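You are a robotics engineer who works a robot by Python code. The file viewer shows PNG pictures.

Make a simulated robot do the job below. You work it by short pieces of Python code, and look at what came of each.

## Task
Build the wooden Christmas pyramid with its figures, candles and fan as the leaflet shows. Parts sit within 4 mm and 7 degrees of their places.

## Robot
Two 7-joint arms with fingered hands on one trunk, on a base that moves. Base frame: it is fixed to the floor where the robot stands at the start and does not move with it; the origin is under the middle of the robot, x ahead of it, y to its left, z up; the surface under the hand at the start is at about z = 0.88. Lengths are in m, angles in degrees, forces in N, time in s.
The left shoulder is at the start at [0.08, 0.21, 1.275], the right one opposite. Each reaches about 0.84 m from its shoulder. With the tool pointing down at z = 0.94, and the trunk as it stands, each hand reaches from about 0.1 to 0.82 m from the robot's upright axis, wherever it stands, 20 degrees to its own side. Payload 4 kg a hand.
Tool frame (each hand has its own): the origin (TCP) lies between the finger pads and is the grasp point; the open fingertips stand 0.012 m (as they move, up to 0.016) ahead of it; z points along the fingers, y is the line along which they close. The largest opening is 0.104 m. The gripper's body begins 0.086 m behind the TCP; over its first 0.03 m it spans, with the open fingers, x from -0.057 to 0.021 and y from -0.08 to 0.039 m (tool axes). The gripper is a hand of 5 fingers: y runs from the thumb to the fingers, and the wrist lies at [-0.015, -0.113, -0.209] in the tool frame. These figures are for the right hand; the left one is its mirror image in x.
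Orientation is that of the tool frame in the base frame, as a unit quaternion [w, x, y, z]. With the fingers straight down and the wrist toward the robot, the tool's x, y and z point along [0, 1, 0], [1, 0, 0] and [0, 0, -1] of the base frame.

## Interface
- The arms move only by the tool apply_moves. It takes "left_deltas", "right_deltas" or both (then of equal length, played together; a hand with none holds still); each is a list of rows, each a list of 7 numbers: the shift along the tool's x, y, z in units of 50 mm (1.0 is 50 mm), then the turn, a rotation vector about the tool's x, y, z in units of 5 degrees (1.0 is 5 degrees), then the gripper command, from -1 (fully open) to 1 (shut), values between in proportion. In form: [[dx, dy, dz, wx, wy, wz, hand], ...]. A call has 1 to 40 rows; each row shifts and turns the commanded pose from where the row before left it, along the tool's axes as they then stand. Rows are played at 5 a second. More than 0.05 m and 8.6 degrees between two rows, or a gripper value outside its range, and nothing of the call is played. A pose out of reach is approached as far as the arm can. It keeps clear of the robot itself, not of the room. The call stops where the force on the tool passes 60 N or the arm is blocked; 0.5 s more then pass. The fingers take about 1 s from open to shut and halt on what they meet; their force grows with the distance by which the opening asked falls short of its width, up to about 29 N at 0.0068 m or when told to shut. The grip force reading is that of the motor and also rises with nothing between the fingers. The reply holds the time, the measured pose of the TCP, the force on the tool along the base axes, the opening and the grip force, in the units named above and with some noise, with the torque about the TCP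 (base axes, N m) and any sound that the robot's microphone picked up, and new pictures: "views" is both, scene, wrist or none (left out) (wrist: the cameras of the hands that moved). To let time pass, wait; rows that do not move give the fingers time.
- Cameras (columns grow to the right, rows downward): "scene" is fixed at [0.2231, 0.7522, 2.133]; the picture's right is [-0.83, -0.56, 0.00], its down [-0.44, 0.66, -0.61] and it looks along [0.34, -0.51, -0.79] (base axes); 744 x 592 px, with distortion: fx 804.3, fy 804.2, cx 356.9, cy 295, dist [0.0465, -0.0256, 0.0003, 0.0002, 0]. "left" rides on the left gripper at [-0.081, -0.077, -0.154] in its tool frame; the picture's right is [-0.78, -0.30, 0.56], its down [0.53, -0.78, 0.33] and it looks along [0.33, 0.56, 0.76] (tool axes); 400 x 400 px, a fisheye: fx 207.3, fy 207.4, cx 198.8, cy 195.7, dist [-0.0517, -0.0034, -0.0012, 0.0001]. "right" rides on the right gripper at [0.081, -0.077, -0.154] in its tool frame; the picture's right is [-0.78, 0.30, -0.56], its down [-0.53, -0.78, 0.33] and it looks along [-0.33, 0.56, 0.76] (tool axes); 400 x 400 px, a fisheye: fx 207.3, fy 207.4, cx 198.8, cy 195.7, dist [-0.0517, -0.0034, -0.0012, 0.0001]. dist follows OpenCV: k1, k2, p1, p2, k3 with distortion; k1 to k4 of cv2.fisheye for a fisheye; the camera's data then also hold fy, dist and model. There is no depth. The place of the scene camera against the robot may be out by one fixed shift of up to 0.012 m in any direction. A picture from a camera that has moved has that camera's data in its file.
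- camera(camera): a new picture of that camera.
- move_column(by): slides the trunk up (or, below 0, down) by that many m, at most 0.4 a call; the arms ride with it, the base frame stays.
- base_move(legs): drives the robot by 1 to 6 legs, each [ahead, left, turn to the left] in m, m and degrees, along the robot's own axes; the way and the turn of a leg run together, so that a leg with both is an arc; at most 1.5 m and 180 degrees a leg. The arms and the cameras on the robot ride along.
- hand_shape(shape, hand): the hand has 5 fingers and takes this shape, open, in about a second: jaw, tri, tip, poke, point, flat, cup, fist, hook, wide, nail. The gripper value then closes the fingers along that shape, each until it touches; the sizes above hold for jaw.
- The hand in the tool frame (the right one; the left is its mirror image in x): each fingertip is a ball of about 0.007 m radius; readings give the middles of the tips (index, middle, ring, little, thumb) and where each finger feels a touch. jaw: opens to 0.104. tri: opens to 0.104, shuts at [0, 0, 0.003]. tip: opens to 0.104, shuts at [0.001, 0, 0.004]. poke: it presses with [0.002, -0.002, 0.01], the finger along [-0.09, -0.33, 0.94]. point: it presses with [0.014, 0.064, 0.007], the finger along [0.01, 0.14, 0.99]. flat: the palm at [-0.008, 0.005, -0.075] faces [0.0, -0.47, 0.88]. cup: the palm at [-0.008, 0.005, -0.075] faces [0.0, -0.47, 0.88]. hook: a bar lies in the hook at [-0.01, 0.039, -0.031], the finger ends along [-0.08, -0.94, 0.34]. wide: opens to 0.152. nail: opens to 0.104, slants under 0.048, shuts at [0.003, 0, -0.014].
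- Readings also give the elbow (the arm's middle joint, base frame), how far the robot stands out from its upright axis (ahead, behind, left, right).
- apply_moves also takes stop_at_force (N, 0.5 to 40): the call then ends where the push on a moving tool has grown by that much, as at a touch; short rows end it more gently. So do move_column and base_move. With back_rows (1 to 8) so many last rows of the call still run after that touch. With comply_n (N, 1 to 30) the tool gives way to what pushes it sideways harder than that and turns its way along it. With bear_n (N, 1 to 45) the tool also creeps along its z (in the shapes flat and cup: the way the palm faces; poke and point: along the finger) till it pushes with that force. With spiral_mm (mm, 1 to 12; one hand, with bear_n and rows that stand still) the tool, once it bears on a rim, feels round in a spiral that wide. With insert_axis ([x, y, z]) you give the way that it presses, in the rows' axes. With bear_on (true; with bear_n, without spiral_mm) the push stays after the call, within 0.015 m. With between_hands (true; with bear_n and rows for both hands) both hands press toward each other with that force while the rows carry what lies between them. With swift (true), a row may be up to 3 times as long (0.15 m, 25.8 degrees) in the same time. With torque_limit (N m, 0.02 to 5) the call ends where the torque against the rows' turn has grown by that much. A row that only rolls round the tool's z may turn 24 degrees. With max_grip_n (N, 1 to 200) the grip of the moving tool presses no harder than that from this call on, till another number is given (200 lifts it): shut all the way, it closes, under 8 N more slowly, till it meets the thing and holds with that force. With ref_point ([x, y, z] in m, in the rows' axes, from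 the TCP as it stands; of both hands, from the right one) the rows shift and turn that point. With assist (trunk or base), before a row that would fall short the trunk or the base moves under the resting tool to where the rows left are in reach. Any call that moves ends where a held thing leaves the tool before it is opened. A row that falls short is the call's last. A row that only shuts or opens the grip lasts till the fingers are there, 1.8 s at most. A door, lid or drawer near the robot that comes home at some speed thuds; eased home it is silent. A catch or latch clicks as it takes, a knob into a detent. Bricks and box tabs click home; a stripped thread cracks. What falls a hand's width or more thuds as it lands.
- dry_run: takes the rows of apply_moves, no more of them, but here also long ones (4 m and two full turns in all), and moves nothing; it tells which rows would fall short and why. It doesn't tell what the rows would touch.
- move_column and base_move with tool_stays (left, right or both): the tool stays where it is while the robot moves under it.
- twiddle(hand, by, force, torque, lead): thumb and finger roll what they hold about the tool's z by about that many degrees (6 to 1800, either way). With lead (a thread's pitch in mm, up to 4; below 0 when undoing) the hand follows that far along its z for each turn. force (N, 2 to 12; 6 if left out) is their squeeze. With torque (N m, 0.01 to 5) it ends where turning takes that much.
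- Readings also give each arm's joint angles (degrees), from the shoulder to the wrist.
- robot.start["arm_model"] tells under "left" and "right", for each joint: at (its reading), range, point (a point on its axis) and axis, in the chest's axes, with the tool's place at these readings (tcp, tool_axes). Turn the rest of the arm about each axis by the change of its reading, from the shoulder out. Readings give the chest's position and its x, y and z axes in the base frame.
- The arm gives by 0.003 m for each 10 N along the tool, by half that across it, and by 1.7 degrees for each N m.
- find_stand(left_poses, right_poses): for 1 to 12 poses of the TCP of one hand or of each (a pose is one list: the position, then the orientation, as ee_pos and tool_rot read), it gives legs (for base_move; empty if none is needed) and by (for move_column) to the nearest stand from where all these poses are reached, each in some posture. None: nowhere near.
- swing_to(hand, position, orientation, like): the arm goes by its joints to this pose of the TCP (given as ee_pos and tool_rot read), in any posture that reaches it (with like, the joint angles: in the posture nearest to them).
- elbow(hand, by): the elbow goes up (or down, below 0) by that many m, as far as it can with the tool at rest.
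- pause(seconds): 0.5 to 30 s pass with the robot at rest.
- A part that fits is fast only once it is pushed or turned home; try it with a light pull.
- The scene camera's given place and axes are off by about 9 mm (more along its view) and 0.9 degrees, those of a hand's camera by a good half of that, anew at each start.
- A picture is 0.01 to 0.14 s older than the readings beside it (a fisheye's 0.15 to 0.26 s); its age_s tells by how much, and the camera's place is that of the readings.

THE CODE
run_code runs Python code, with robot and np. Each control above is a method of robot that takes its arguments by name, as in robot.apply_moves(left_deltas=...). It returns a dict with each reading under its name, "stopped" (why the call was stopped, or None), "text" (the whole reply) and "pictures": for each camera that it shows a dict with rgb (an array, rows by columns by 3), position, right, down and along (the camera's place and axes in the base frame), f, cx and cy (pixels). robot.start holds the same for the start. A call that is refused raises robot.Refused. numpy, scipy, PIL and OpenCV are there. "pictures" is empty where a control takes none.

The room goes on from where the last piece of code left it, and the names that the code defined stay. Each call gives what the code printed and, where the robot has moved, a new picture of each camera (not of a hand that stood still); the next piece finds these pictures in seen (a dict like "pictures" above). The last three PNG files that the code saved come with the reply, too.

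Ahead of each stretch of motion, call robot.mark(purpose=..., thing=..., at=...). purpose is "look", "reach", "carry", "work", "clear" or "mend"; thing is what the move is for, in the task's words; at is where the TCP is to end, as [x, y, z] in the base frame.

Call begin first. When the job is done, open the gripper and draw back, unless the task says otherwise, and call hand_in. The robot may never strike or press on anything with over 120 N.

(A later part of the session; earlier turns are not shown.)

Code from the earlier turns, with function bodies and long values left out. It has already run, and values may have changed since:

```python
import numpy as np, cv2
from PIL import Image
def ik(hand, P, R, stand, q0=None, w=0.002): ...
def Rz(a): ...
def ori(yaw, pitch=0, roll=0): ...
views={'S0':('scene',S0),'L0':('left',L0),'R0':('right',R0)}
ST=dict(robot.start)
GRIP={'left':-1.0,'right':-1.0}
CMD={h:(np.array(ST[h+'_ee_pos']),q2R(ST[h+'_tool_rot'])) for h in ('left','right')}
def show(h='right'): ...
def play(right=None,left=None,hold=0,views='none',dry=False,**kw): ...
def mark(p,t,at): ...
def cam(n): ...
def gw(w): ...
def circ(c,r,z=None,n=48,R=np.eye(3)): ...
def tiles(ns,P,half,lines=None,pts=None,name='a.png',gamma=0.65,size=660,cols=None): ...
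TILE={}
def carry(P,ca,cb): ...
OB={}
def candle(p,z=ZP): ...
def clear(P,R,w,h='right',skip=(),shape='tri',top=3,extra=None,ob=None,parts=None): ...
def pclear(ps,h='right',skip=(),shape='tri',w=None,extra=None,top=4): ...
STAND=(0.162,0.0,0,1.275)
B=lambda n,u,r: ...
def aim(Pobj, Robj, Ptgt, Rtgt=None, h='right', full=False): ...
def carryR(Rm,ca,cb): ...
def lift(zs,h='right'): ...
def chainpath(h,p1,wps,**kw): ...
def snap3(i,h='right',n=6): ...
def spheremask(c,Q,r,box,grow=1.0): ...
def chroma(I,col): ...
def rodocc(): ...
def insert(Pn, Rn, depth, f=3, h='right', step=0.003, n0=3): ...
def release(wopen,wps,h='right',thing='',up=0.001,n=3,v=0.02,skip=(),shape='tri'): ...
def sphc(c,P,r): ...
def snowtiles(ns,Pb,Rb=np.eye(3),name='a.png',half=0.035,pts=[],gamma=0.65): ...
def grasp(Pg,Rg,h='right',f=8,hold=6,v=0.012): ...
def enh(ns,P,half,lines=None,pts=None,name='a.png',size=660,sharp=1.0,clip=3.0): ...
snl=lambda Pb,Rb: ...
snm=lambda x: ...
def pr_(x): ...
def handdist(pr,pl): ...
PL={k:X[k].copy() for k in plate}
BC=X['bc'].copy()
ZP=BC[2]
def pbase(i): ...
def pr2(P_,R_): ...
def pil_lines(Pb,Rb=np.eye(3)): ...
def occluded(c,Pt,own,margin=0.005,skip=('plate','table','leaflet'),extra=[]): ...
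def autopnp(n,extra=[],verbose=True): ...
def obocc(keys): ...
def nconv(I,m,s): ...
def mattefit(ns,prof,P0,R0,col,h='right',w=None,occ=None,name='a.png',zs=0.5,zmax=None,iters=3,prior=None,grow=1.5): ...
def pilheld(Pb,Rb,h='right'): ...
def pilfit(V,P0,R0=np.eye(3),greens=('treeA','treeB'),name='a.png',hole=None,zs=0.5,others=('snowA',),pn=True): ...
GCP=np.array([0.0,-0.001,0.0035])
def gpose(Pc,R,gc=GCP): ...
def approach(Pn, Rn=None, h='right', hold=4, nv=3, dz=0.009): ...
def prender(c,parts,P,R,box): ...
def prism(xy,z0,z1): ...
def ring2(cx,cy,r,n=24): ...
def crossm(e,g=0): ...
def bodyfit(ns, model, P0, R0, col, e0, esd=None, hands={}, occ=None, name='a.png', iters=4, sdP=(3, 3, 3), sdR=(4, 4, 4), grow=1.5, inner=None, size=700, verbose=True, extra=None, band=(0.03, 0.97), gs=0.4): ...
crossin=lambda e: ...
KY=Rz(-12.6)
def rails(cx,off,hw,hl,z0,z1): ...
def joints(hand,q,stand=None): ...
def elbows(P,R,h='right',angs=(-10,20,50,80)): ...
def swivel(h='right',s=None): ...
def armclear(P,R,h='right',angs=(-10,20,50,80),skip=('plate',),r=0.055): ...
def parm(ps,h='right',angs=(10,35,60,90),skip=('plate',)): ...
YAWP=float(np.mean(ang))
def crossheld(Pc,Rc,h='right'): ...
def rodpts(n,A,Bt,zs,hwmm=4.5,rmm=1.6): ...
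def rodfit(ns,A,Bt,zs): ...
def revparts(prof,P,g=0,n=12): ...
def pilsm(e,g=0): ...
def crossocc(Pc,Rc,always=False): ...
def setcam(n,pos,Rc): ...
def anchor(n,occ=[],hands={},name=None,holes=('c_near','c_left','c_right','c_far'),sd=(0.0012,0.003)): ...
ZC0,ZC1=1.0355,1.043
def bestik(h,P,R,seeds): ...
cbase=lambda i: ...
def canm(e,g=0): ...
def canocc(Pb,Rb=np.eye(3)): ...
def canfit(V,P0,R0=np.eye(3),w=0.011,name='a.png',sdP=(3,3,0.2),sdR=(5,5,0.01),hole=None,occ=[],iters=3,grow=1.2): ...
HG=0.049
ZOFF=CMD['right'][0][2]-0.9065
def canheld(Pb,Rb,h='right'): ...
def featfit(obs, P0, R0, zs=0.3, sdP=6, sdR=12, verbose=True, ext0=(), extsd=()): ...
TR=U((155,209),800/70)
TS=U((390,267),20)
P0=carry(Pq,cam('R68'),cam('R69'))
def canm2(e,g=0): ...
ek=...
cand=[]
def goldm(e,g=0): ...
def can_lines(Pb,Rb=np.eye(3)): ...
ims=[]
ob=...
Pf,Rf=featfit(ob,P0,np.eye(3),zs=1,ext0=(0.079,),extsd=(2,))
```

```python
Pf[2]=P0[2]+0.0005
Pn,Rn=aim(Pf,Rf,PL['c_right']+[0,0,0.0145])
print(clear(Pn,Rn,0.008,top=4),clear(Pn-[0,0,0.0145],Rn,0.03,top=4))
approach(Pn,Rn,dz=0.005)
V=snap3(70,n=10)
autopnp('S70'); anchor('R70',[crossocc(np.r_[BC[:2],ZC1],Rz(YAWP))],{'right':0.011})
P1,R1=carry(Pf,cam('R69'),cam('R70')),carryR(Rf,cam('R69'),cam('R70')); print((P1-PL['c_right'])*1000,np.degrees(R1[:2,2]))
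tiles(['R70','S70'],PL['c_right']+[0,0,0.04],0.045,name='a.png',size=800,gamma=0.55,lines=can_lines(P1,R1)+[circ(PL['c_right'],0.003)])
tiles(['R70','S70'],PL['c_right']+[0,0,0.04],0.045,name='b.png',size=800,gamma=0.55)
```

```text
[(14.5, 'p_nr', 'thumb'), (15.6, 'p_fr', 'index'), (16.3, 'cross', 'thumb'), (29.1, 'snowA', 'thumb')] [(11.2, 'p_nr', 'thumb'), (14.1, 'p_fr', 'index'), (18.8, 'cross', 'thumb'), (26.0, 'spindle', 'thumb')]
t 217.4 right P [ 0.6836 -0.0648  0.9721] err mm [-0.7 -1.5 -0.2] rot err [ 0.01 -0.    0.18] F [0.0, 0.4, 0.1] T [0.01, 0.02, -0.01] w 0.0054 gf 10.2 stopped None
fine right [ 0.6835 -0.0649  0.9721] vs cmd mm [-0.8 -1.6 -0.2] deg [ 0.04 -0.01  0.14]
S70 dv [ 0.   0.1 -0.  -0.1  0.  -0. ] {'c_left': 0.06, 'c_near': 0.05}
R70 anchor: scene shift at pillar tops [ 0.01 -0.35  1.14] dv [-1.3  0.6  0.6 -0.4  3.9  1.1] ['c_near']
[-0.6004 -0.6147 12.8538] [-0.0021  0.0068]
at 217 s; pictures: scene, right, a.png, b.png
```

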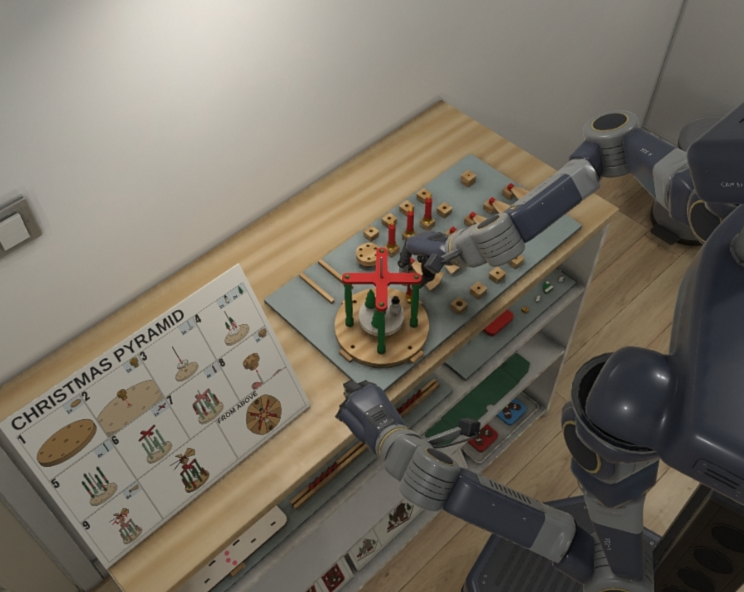

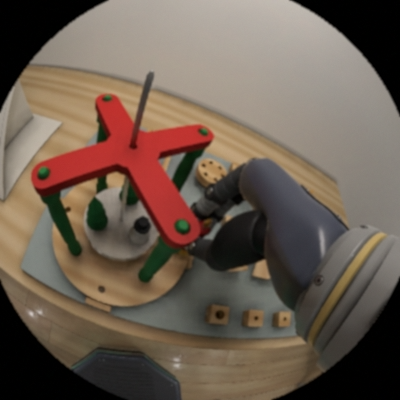

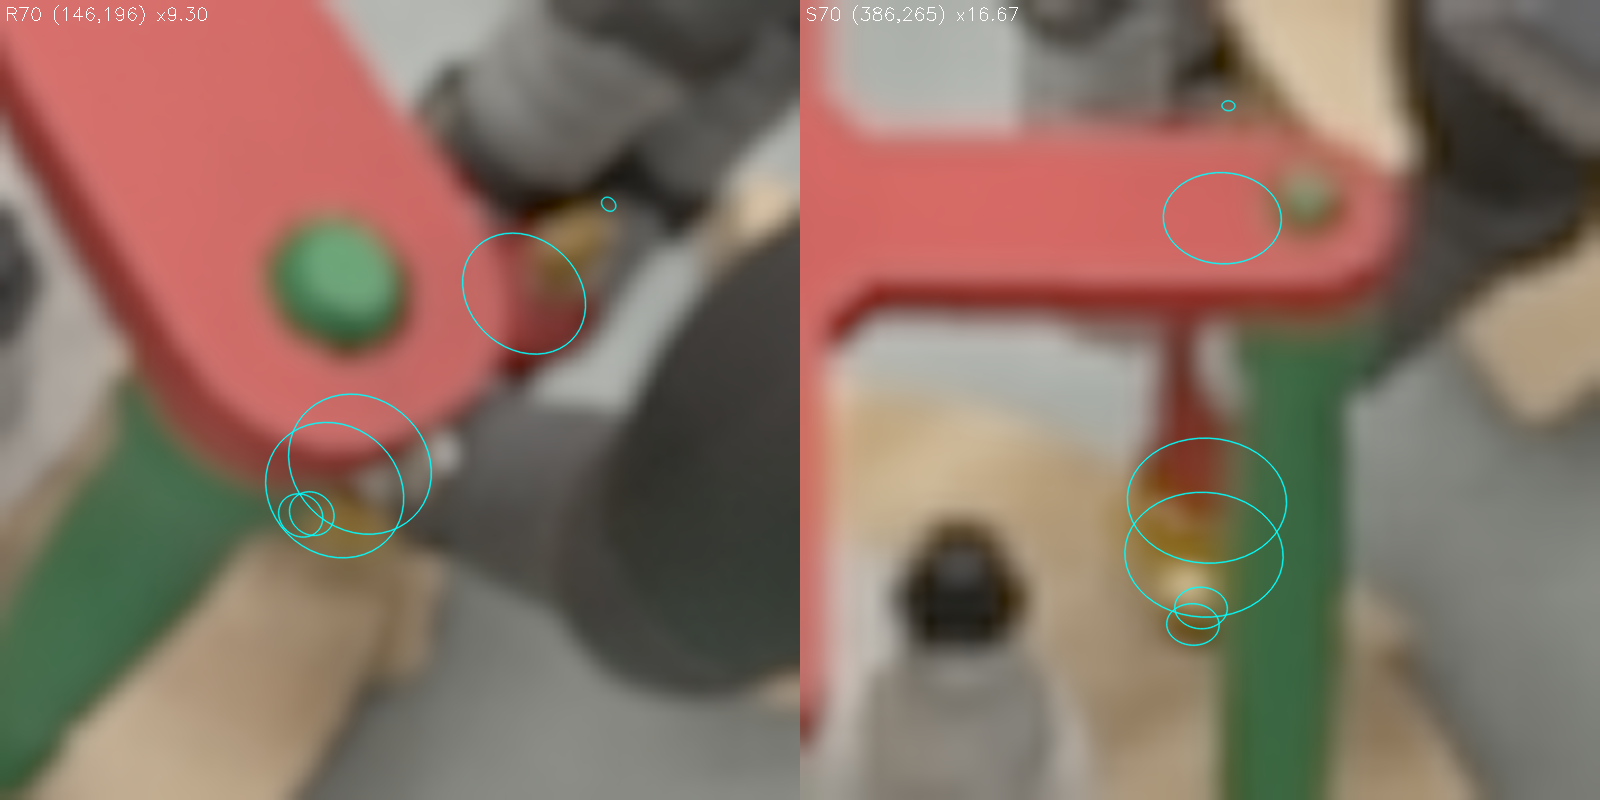

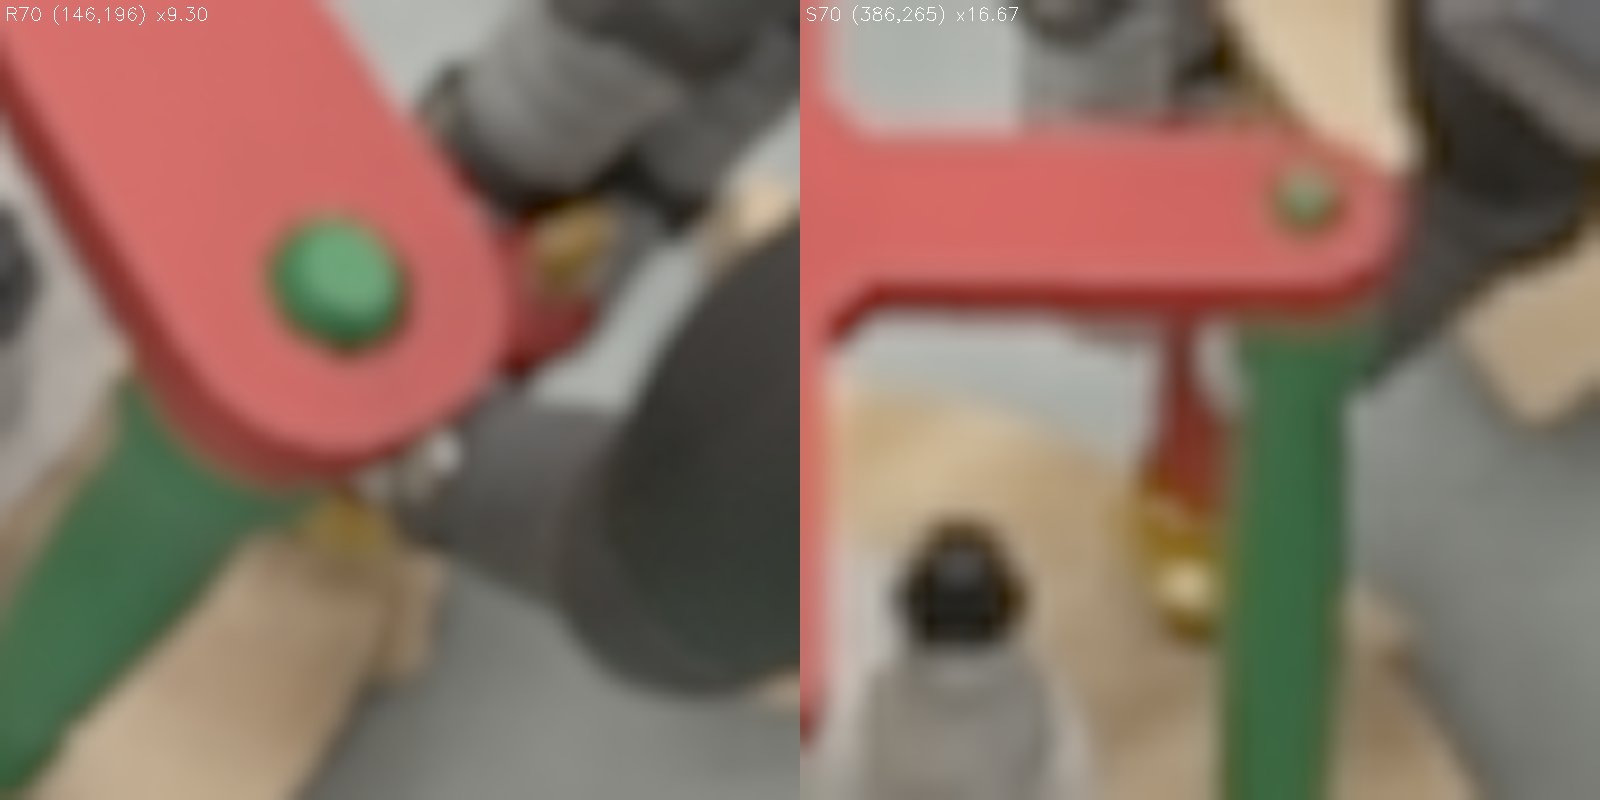

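```python
P,R=CMD['right']
r=insert(P+[0.0008,0.0006,0.0],R,0.0150,f=2.5,n0=1,step=0.002)
V=snap3(71,n=10)
autopnp('S71'); anchor('R71',[crossocc(np.r_[BC[:2],ZC1],Rz(YAWP))],{'right':0.011})
P2,R2=carry(P1,cam('R70'),cam('R71')),carryR(R1,cam('R70'),cam('R71')); print((P2-PL['c_right'])*1000,np.degrees(R2[:2,2]),(CMD['right'][0][2]-ZOFF-ZP)*1000)
tiles(['R71','S71'],PL['c_right']+[0,0,0.04],0.045,name='a.png',size=700,gamma=0.55,lines=can_lines(P2,R2)+[circ(PL['c_right'],0.003)])
```

```text
t 219.7 right P [ 0.6836 -0.0636  0.9575] err mm [-0.7  0.7  0.4] rot err [-0.    0.18 -0.01] F [0.4, 0.7, 0.3] T [0.0, 0.04, 0.0] w 0.0054 gf 9.7 stopped None
below aim mm 14.6 [[0.008, 0.0058, 0.0029], [-0.0094, 0.0113, 0.0032], [-0.0249, -0.0047, -0.0656], [-0.0365, -0.0044, -0.0696], [-0.0018, -0.0099, 0.0026]] [[0.0045, 0.0046, 0.0014], [-0.0072, 0.0079, 0.0045], None, None, [-0.0023, -0.0045, 0.0032]]
fine right [ 0.6837 -0.064   0.9576] vs cmd mm [-0.6  0.3  0.5] deg [ 0.    0.01 -0.03]
S71 dv [ 0.   0.1 -0.  -0.1  0.  -0. ] {'c_left': 0.05, 'c_near': 0.04}
R71 anchor: scene shift at pillar tops [-0.3   0.03 -0.47] dv [-0.2 -0.3 -0.3  1.2  3.1  0.8] ['c_near']
[ 0.1858 -0.082  -0.123 ] [-0.064  -0.0185] -0.3570299592164927
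at 220 s; pictures: scene, right, a.png
```

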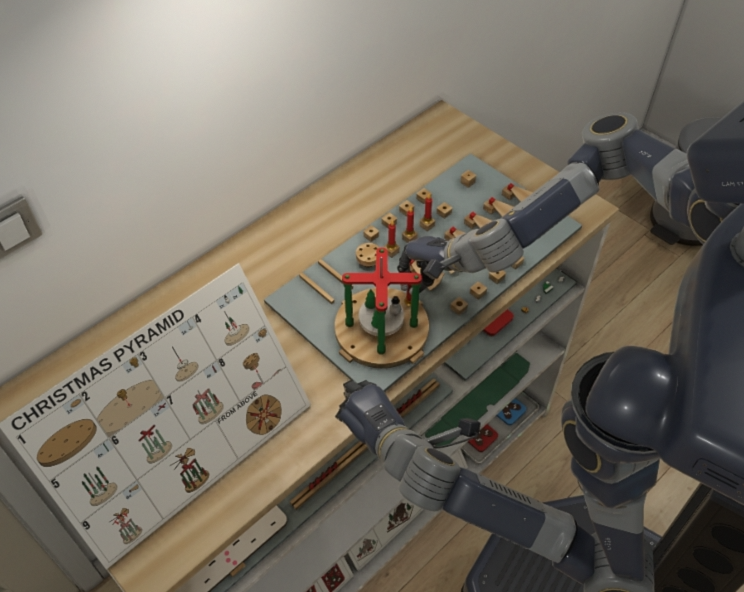

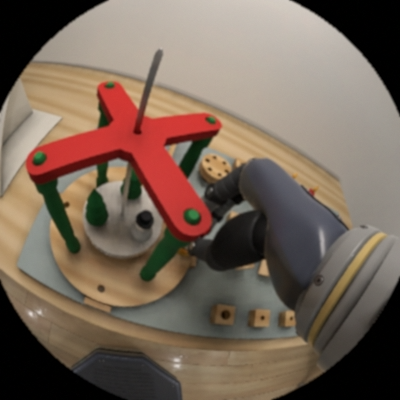

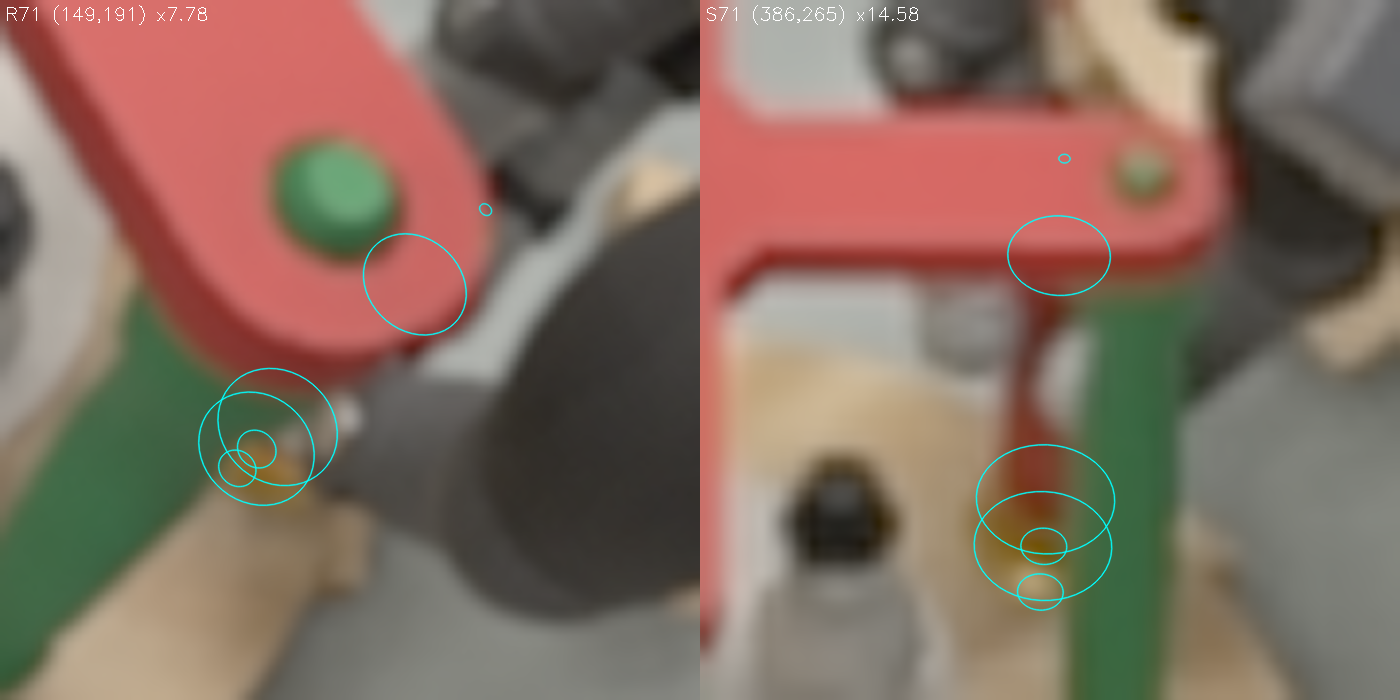

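```python
OB['c_right']=candle(PL['c_right'])
def leave(out,wps,thing,w=0.03,up=0.012,d=0.04,v=0.04,check=True,h='right',wv=7.0,nxt=None):
    # open, slide off outward, go on
    P,R=CMD[h]; g=gw(w); p1=[(P+[0,0,0.0005],R,g)]*2; out=np.array(out,float)
    ps=chainpath(h,p1,[(P+out*d*0.5+[0,0,up*0.4],R),(P+out*d+[0,0,up],R)],v=0.014,ease=False); n1=len(ps)
    ps=chainpath(h,ps,wps,v=v,w=wv,blend=0.03)
    g0=GRIP[h]; GRIP[h]=g; print(n1,len(ps),pclear(ps,h,top=6),parm(ps,h)); GRIP[h]=g0
    return ps,n1
Rg=ori(25,0,23); Pg=gpose(cbase(3)+[0,0.0015,HG],Rg); P,R=CMD['right']
ps,n1=leave(-KY[:,1],[(np.array([0.70,-0.20,1.02]),ori(0,0,20)),(Pg+[-0.012,0,0.065],Rg,gw(0.032)),(Pg+[0,0,0.043],Rg)],'candle',w=0.032,up=0.018,d=0.045)
print(play(right=ps,dry=True))
```

```text
6 16 [(9.0, 'c_right', 'index', 2), (11.8, 'p_nr', 'thumb', 0), (14.8, 'p_fr', 'index', 0), (16.6, 'can3', 'thumb', 15), (19.6, 'cross', 'thumb', 0), (26.9, 'spindle', 'thumb', 0)] (41, 'table', 10, 3)
every row is in reach
right fingertips at the last pose, as now bent (base frame): [[0.771, -0.258, 1.002], [0.782, -0.27, 0.995], [0.786, -0.315, 1.053], [0.791, -0.326, 1.052], [0.76, -0.272, 0.999]]
at 220 s; pictures: scene
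```

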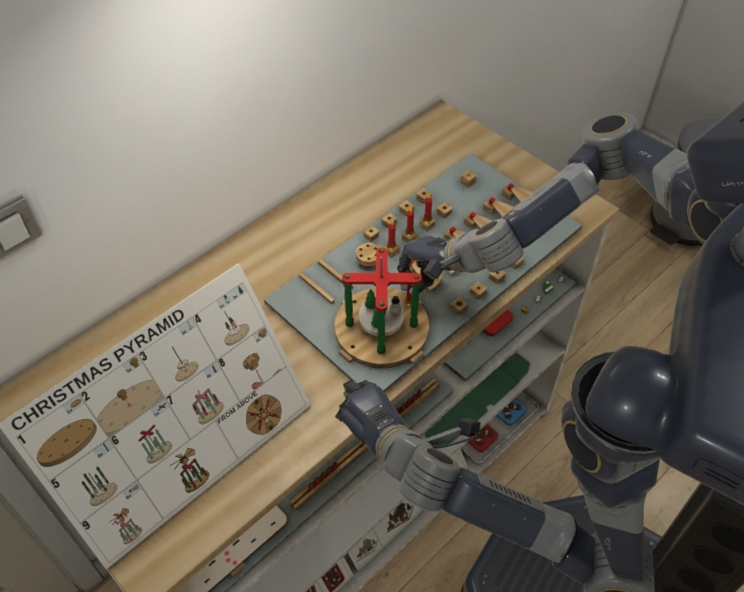

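```python
mark('clear','candle',ps[n1-1][0]); play(right=ps[:n1])
mark('reach','candle',Pg); play(right=ps[n1:],hold=3); show('right')
V=snap3(72)
def canm(e,g=0): return revparts([(0.0065,z) for z in (0.010,0.025,0.042,0.0606)],np.zeros(3),g,n=16)
def canocc(Pb,Rb=np.eye(3)): return (np.array([Pb+Rb[:,2]*z for z in (0.002,0.006,0.066,0.070)]),np.array([0.008,0.008,0.002,0.002]),True)
Pc,Rc=canfit(['R72'],cbase(3)+[0,0.001,0],w=0.031,sdR=(0.3,0.3,0.01))
tiles(['R72','S72','L72'],PL['c_right']+[0,0,0.035],0.05,name='b.png',size=550,lines=can_lines(PL['c_right'])[:3])
```

```text
t 225.6 right P [ 0.7702 -0.2681  0.9995] err mm [ 1.   0.7 -2.2] rot err [0.14 0.01 0.07] F [0.7, -0.3, 1.1] T [-0.01, -0.02, 0.02] w 0.0322 gf 0.1 stopped None
fine right [ 0.77   -0.2682  1.0004] vs cmd mm [ 0.8  0.6 -1.3] deg [0.15 0.03 0.04]
fit P [ 0.7677 -0.2685  0.9065] shift [-0.  0.  0.] tilt [-0. -0.] yaw -0.0 e [0.] g [-0.] sd [3.   3.   0.2  0.3  0.3  0.01] cost 0.0
at 226 s; pictures: scene, right, a.png, b.png
```

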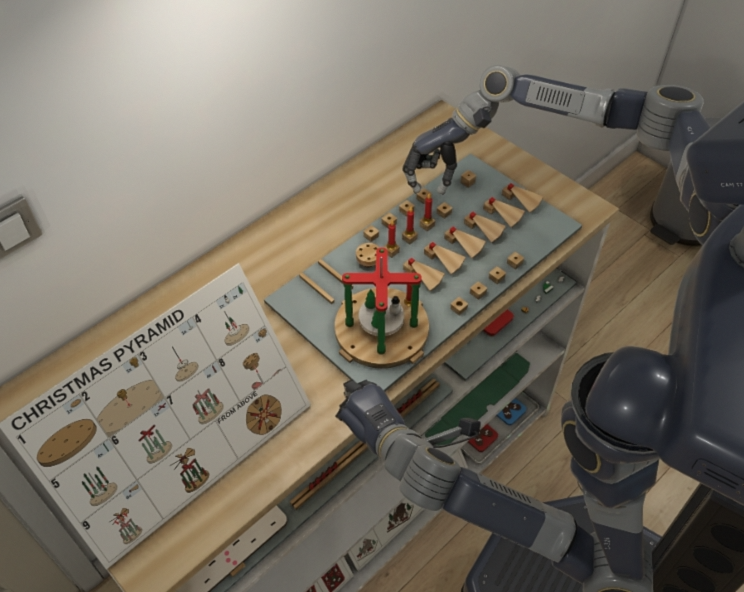

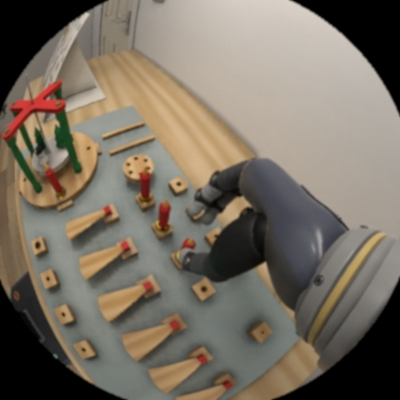

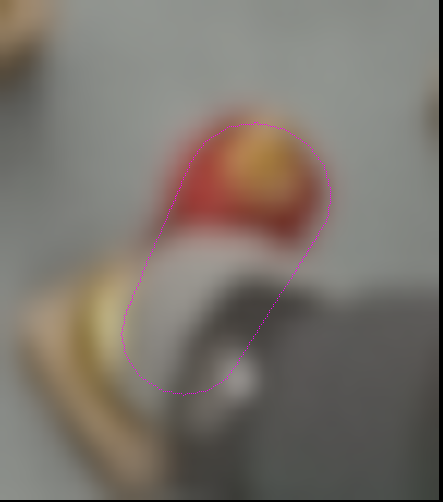

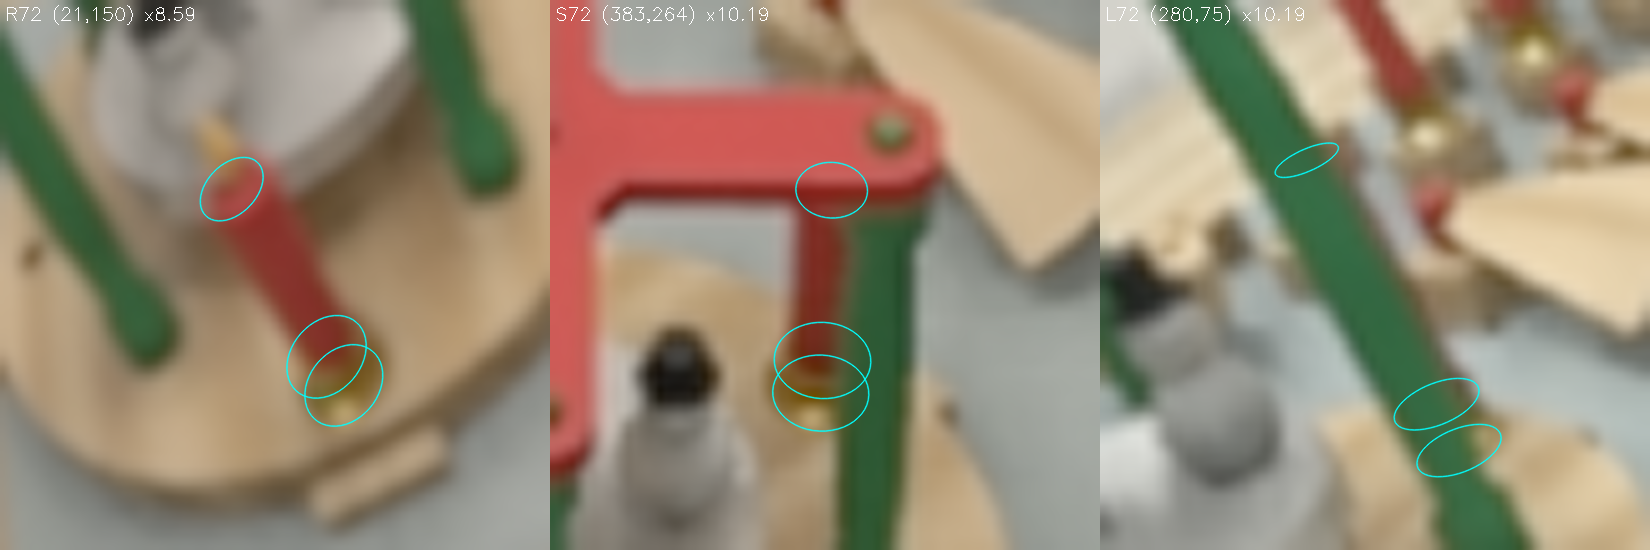

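```python
Pc=cbase(3)+[0.0002,0.0015,0]
Pg=gpose(Pc+[0.0003,0.0003,HG-0.0006],Rg); mark('reach','candle',Pg)
r=grasp(Pg,Rg,f=10,v=0.014)
V=snap3(73); ZOFF=CMD['right'][0][2]-0.9065
tiles(['R73','S73'],Pc+[0,0,0.04],0.045,name='a.png',size=600,gamma=0.55,lines=can_lines(Pc))
Pq,Rq=Pc,np.eye(3); P,R=CMD['right']; print('in tool',((Pq+Rq[:,2]*HG-P)@R*1000).round(1),ZOFF)
ex=canheld(Pq,Rq); OB.pop('can3')
p1=lift([0.003,0.009,0.018,0.03])
for yaw,off in ((66,(0.008,-0.012)),(62,(0.008,-0.016)),(70,(0.006,-0.016))):
    Rn=ori(yaw,0,23); Pn=PL['c_far']+KY@[*off,0.026]-Rn@((Pq-P)@R)
    print(yaw,ik('right',Pn,Rn,STAND,ST['right_joint angles']),clear(Pn,Rn,0.008,extra=ex,top=4))
    Rn=ori(yaw,0,12); Pn=PL['c_far']+[0,0,HG]-Rn@GCP
    print('   ',ik('right',Pn,Rn,STAND,ST['right_joint angles']),clear(Pn,Rn,0.03,top=4))
Q=PL['c_far']+KY@[0.008,-0.014,0.026]
tiles(['S73','L73'],Q+[0,0,0.02],0.06,name='b.png',size=600,lines=can_lines(Q)+can_lines(PL['c_far']))
```

```text
t 229.7 right P [ 0.7703 -0.2688  0.9603] err mm [ 0.6 -0.3  2.2] rot err [-0.17 -0.06  0.09] F [-0.3, -0.4, 0.2] T [-0.02, 0.01, 0.01] w 0.0083 gf 6.7 stopped None
[[0.0081, 0.0073, 0.0035], [-0.0085, 0.0093, 0.0033], [-0.0254, -0.006, -0.0644], [-0.036, -0.0076, -0.0685], [0.0001, -0.013, 0.0032]] [[0.0057, 0.0042, 0.0016], [-0.0049, 0.0056, 0.0067], None, None, [0.0018, -0.0078, 0.0029]]
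fine right [ 0.7705 -0.2686  0.9598] vs cmd mm [ 0.9 -0.1  1.7] deg [-0.21 -0.09  0.12]
in tool [-0.1 -2.1  4.6] 0.0533270999028832
66 (array([ -1.6352,  75.7718, -33.1774,   9.709 ,  75.2553, -83.2263, -56.2243]), np.float64(0.00011805151032062897), np.float64(0.042018016128597784), np.float64(7.708977133254876)) [(13.5, 'plate', 'held'), (23.8, 'p_fr', 'thumb'), (29.7, 'spindle', 'held'), (30.2, 'cross', 'thumb')]
    (array([  6.702 ,  66.8511, -53.1552,  35.1144,  82.3874, -72.1175, -46.9709]), np.float64(4.282980273496168e-06), np.float64(0.00231133741760307), np.float64(33.114385689796485)) [(12.0, 'p_fr', 'thumb'), (17.4, 'cross', 'thumb'), (17.4, 'p_fl', 'index'), (28.1, 'spindle', 'thumb')]
62 (array([  3.4146,  72.2711, -44.2024,  20.282 ,  84.1578, -80.4716, -48.352 ]), np.float64(3.083474609978665e-05), np.float64(0.011978534083045939), np.float64(18.281961933953575)) [(13.5, 'plate', 'held'), (21.7, 'p_fr', 'thumb'), (28.4, 'cross', 'thumb'), (30.3, 'spindle', 'held')]
    (array([  8.6405,  65.5507, -54.5655,  39.4108,  80.9724, -69.806 , -41.2073]), np.float64(2.303037334497444e-06), np.float64(0.0014993171332528092), np.float64(37.41084341697108)) [(9.9, 'p_fr', 'thumb'), (15.0, 'cross', 'thumb'), (19.5, 'p_fl', 'index'), (26.9, 'spindle', 'thumb')]
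70 (array([ -4.0639,  78.9865, -12.0437,   2.    ,  54.8163, -85.1156, -63.0367]), np.float64(0.0009617024477289055), np.float64(0.33024721316172045), np.float64(4.440892098500626e-16)) [(13.5, 'plate', 'held'), (23.0, 'p_fr', 'thumb'), (28.4, 'spindle', 'held'), (30.5, 'cross', 'thumb')]
    (array([  4.5096,  68.2992, -51.4424,  30.3346,  83.2148, -74.558 , -52.7845]), np.float64(8.324904267755105e-06), np.float64(0.003840683324005623), np.float64(28.334591698387896)) [(14.1, 'p_fr', 'thumb'), (15.3, 'p_fl', 'index'), (19.7, 'cross', 'thumb'), (29.4, 'spindle', 'thumb')]
at 230 s; pictures: scene, right, a.png, b.png
```

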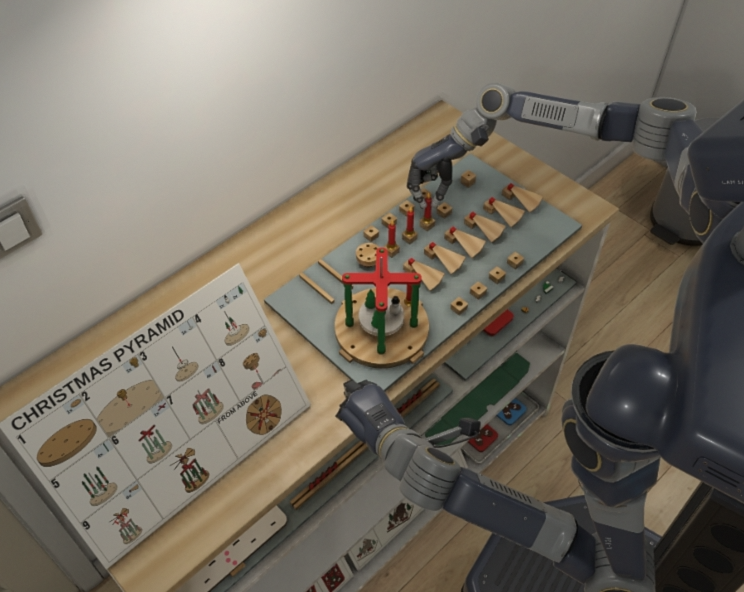

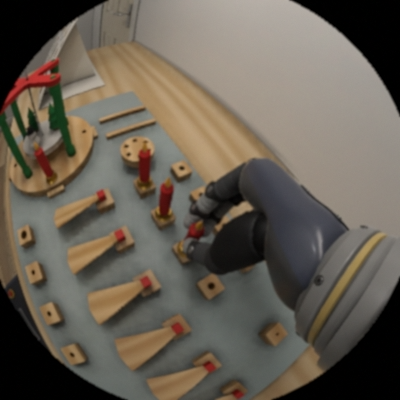

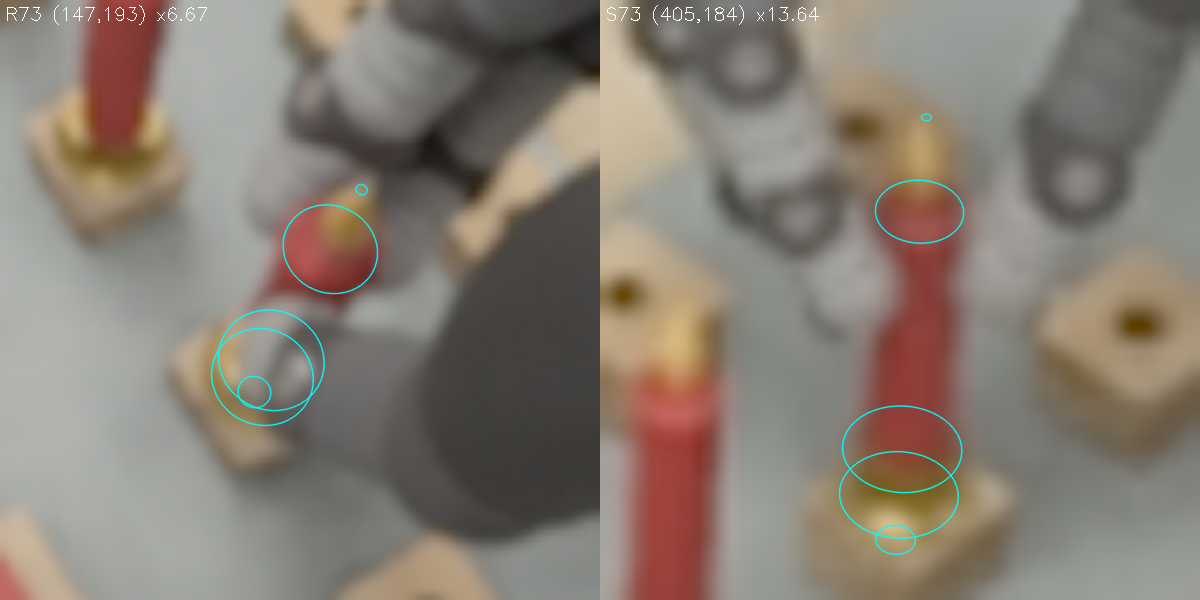

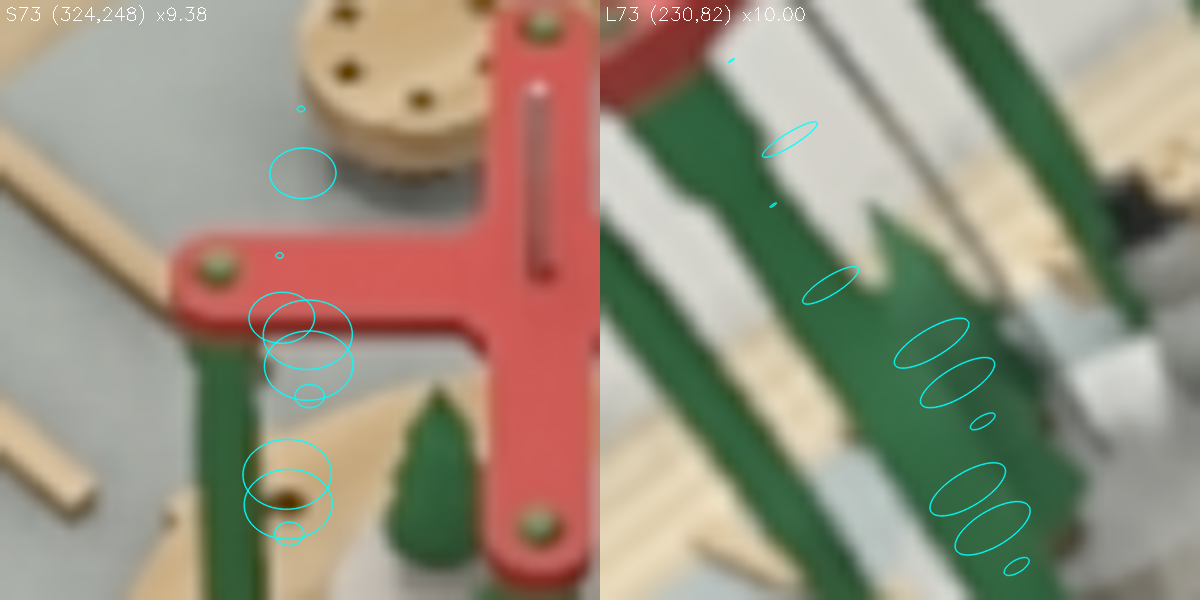

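```python
Rn=ori(63,0,21); Pn=PL['c_far']+[0,0,0.023]-Rn@((Pq-P)@R)
wps=[(P+[0.004,0.004,0.105],ori(27,0,22)),(np.array([0.795,-0.17,1.068]),ori(40,0,21)),(np.array([0.80,-0.09,1.035]),ori(50,0,20)),(Pn+KY@[0.014,-0.012,0.014],ori(60,0,20)),(Pn,Rn)]
ps=chainpath('right',p1,wps,v=0.033,blend=0.025)
print(len(ps),pclear(ps,extra=ex,w=0.010,top=8),parm(ps)); q=ST['right_joint angles']; el=[]
for p,r_,g in ps: q,e1,e2,m=ik('right',p,r_,STAND,q); el.append(round(q[3]))
print(el); print(play(right=ps,dry=True))
```

```text
17 [(6.5, 'table', 'held', 0), (10.5, 'plate', 'held', 16), (15.7, 'can1', 'held', 10), (16.8, 'p_fr', 'thumb', 16), (18.7, 'cross', 'thumb', 16), (19.3, 'can2', 'held', 8), (20.6, 'p_fl', 'index', 16), (20.8, 'spindle', 'held', 16)] (106, 'cross', 10, 16)
[51, 52, 53, 54, 54, 55, 55, 53, 51, 47, 44, 41, 37, 34, 30, 27, 26]
every row is in reach
right fingertips at the last pose, as now bent (base frame): [[0.77, 0.003, 0.981], [0.785, -0.004, 0.976], [0.813, -0.035, 1.033], [0.823, -0.041, 1.034], [0.767, -0.019, 0.979]]
at 230 s; pictures: scene
```

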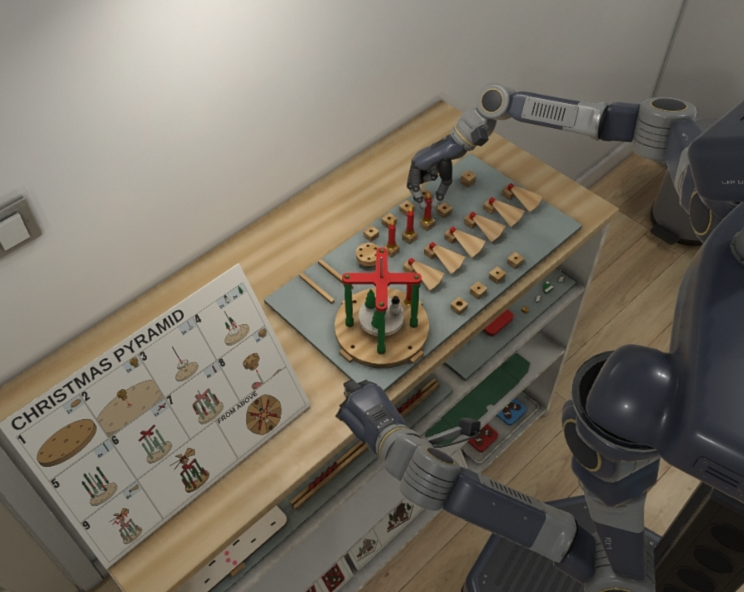

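```python
mark('carry','candle',Pn-[0,0,0.023]); play(right=ps,hold=4); show('right'); print(ST['right_fingertips'],ST['right_touch'],ST['right_joint angles'])
V=snap3(74,n=10)
CXO=crossocc(np.r_[BC[:2],ZC1],Rz(YAWP))
autopnp('S74'); anchor('R74',[CXO],{'right':0.011},holes=('c_near','c_left'))
P0,R0=carry(Pq,cam('R73'),cam('R74')),carryR(Rq,cam('R73'),cam('R74')); print((P0-PL['c_far'])*1000,(CMD['right'][0][2]-ZOFF-ZP)*1000)
tiles(['R74','S74'],PL['c_far']+[0,0,0.05],0.045,name='b.png',size=800,gamma=0.55,lines=can_lines(P0,R0)+[circ(PL['c_far'],0.003)])
tiles(['R74','S74'],PL['c_far']+[0,0,0.05],0.045,name='a.png',size=800,gamma=0.55)
```

```text
t 234.4 right P [ 0.7762 -0.0072  0.9825] err mm [ 1.5  0.7 -0.1] rot err [-0.   -0.02 -0.28] F [0.0, 0.5, 0.7] T [-0.02, -0.01, 0.01] w 0.0078 gf 6.9 stopped None
[[0.0081, 0.0073, 0.0035], [-0.0085, 0.0093, 0.0033], [-0.025, -0.0042, -0.0649], [-0.0373, -0.0048, -0.0699], [0.0001, -0.013, 0.0032]] [[0.0052, 0.0043, 0.0033], [-0.0052, 0.0047, 0.0061], None, None, [0.001, -0.0081, 0.0028]] [7.7, 77.0, -80.8, 28.0, 116.8, -70.0, -45.8]
fine right [ 0.7758 -0.0076  0.9826] vs cmd mm [1.1 0.4 0. ] deg [-0.04 -0.07 -0.28]
S74 dv [-0.   0.1 -0.  -0.1 -0.  -0. ] {'c_left': 0.06, 'c_near': 0.05}
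R74 anchor: scene shift at pillar tops [-0.31  0.02 -1.13] dv [ 0.3 -0.4 -1.   1.   2.2  0.2] []
[ 1.6754  0.3258 24.2792] 23.0684958342402
at 234 s; pictures: scene, right, b.png, a.png
```

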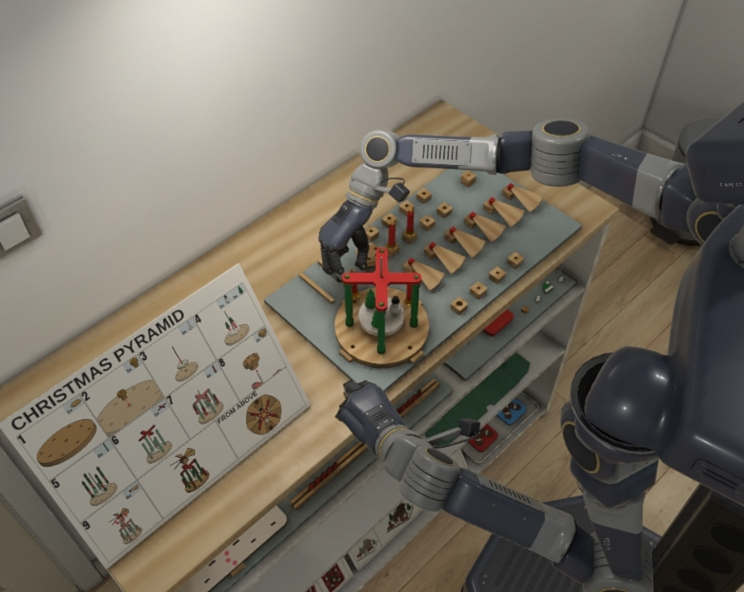

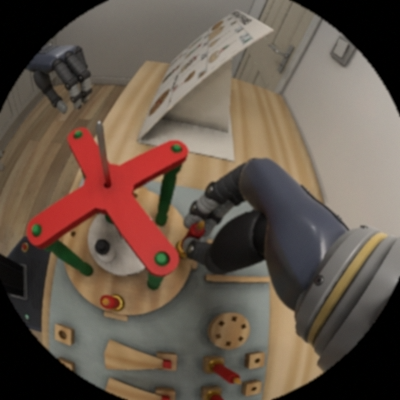

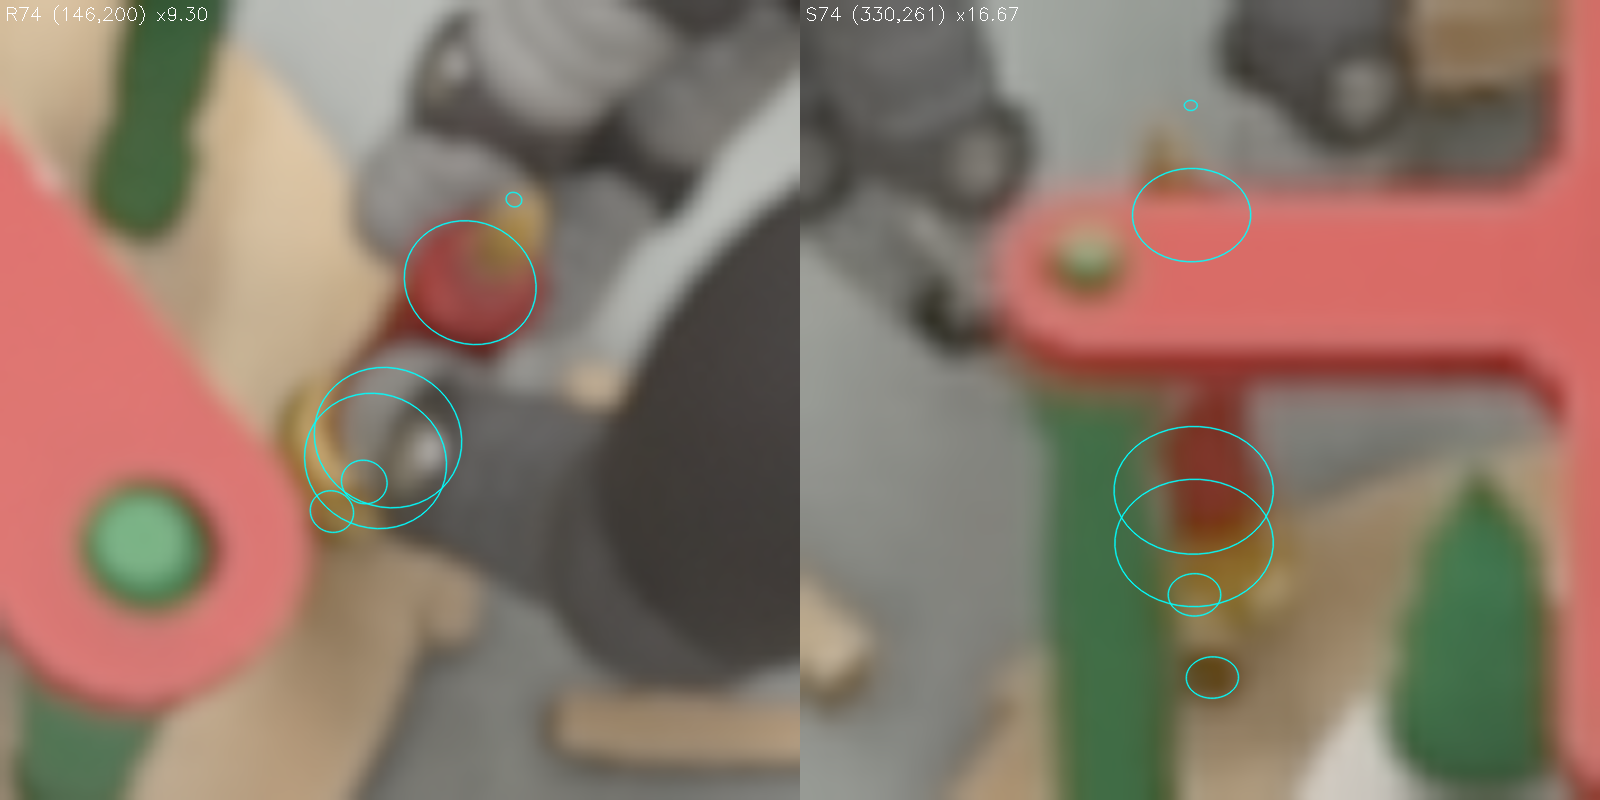

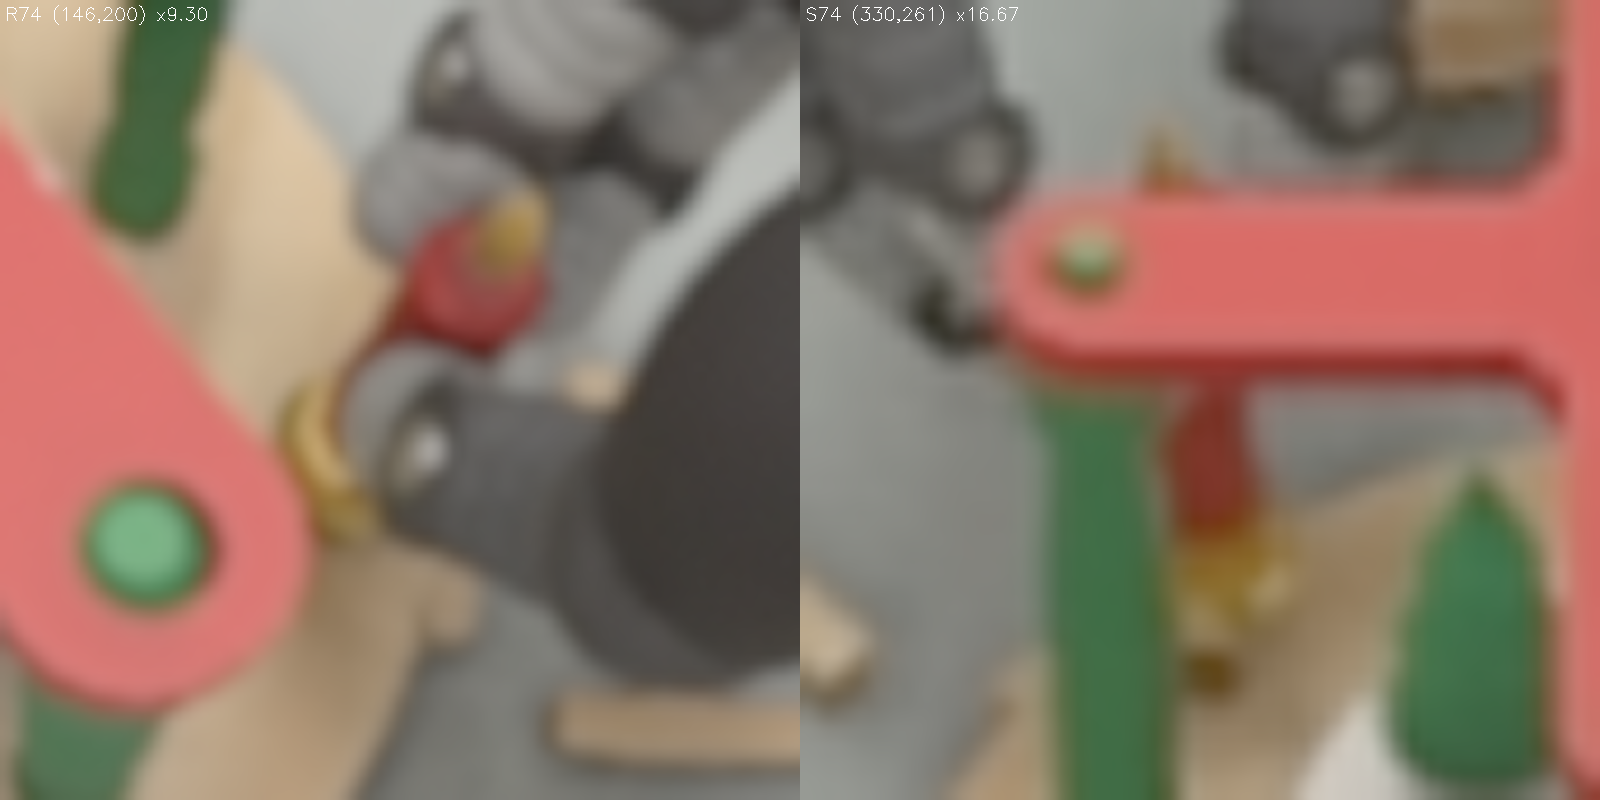

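```python
TR=TILE['R74']; TS=TILE['S74']
ob=[('R74','ring',TR(*p),(0.009,0.010),0.7) for p in [(318,380)]]+[('R74','ring',TR(*p),(0.009,0.0),0.5) for p in [(295,393),(279,420),(281,450),(345,540),(380,530)]]
ob+=[('R74','ring',TR(*p),(0.0068,0.0606),0.4) for p in [(410,280),(428,238),(465,215),(549,280)]]
ob+=[('R74','side',TR(*p),0.0067,0.4) for p in [(388,322),(352,365),(505,352),(540,308)]]
ob+=[('R74','pt',TR(540,188),0.079,0.7),('S74','pt',TS(361,118),0.077,0.6)]
ob+=[('S74','side',TS(*p),0.0065,0.4) for p in [(447,400),(452,450)]]+[('S74','side',TS(498,560),0.009,0.6),('S74','ring',TS(475,615),(0.009,0.0),0.8)]
P0[2]=CMD['right'][0][2]-ZOFF+0.0005
Pf,Rf=featfit(ob,P0,np.eye(3),zs=0.7)
print('base-hole',(Pf-PL['c_far'])*1000)
tiles(['R74','S74'],PL['c_far']+[0,0,0.05],0.045,name='a.png',size=800,gamma=0.55,lines=can_lines(Pf,Rf)+[circ(PL['c_far'],0.003)])
Pn,Rn=aim(Pf,Rf,PL['c_far']+[0,0,0.0145]); print(clear(Pn,Rn,0.008,top=4),clear(Pn-[0,0,0.0145],Rn,0.03,top=4),ik('right',Pn,Rn,STAND,ST['right_joint angles']))
```

```text
feat shift [-3.11  0.3  -0.51] tilt [2.92 1.49] ext [] sd [0.44 0.55 0.63 0.58 0.5 ] res [ 0.4  4.4  2.6 -0.5  2.6  1.1  1.7 -0.7 -0.4 -0.2 -3.2 -1.2 -0.8 -0.9  0.5  0.7 -0.2  1.2 -1.7 -2.   0.7  1.6]
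base-hole [-1.4346  0.6231 23.0286]
[(15.8, 'p_fr', 'thumb'), (18.9, 'cross', 'thumb'), (21.6, 'p_fl', 'index'), (28.4, 'treeA', 'index')] [(11.0, 'p_fr', 'thumb'), (19.9, 'p_fl', 'index'), (22.3, 'cross', 'thumb'), (26.8, 'treeA', 'thumb')] (array([  6.4218,  67.5934, -48.6702,  31.1451,  85.5169, -75.1083, -46.154 ]), np.float64(7.5924716026942365e-06), np.float64(0.00363288629873348), np.float64(29.14510818658898))
at 234 s; pictures: a.png
```

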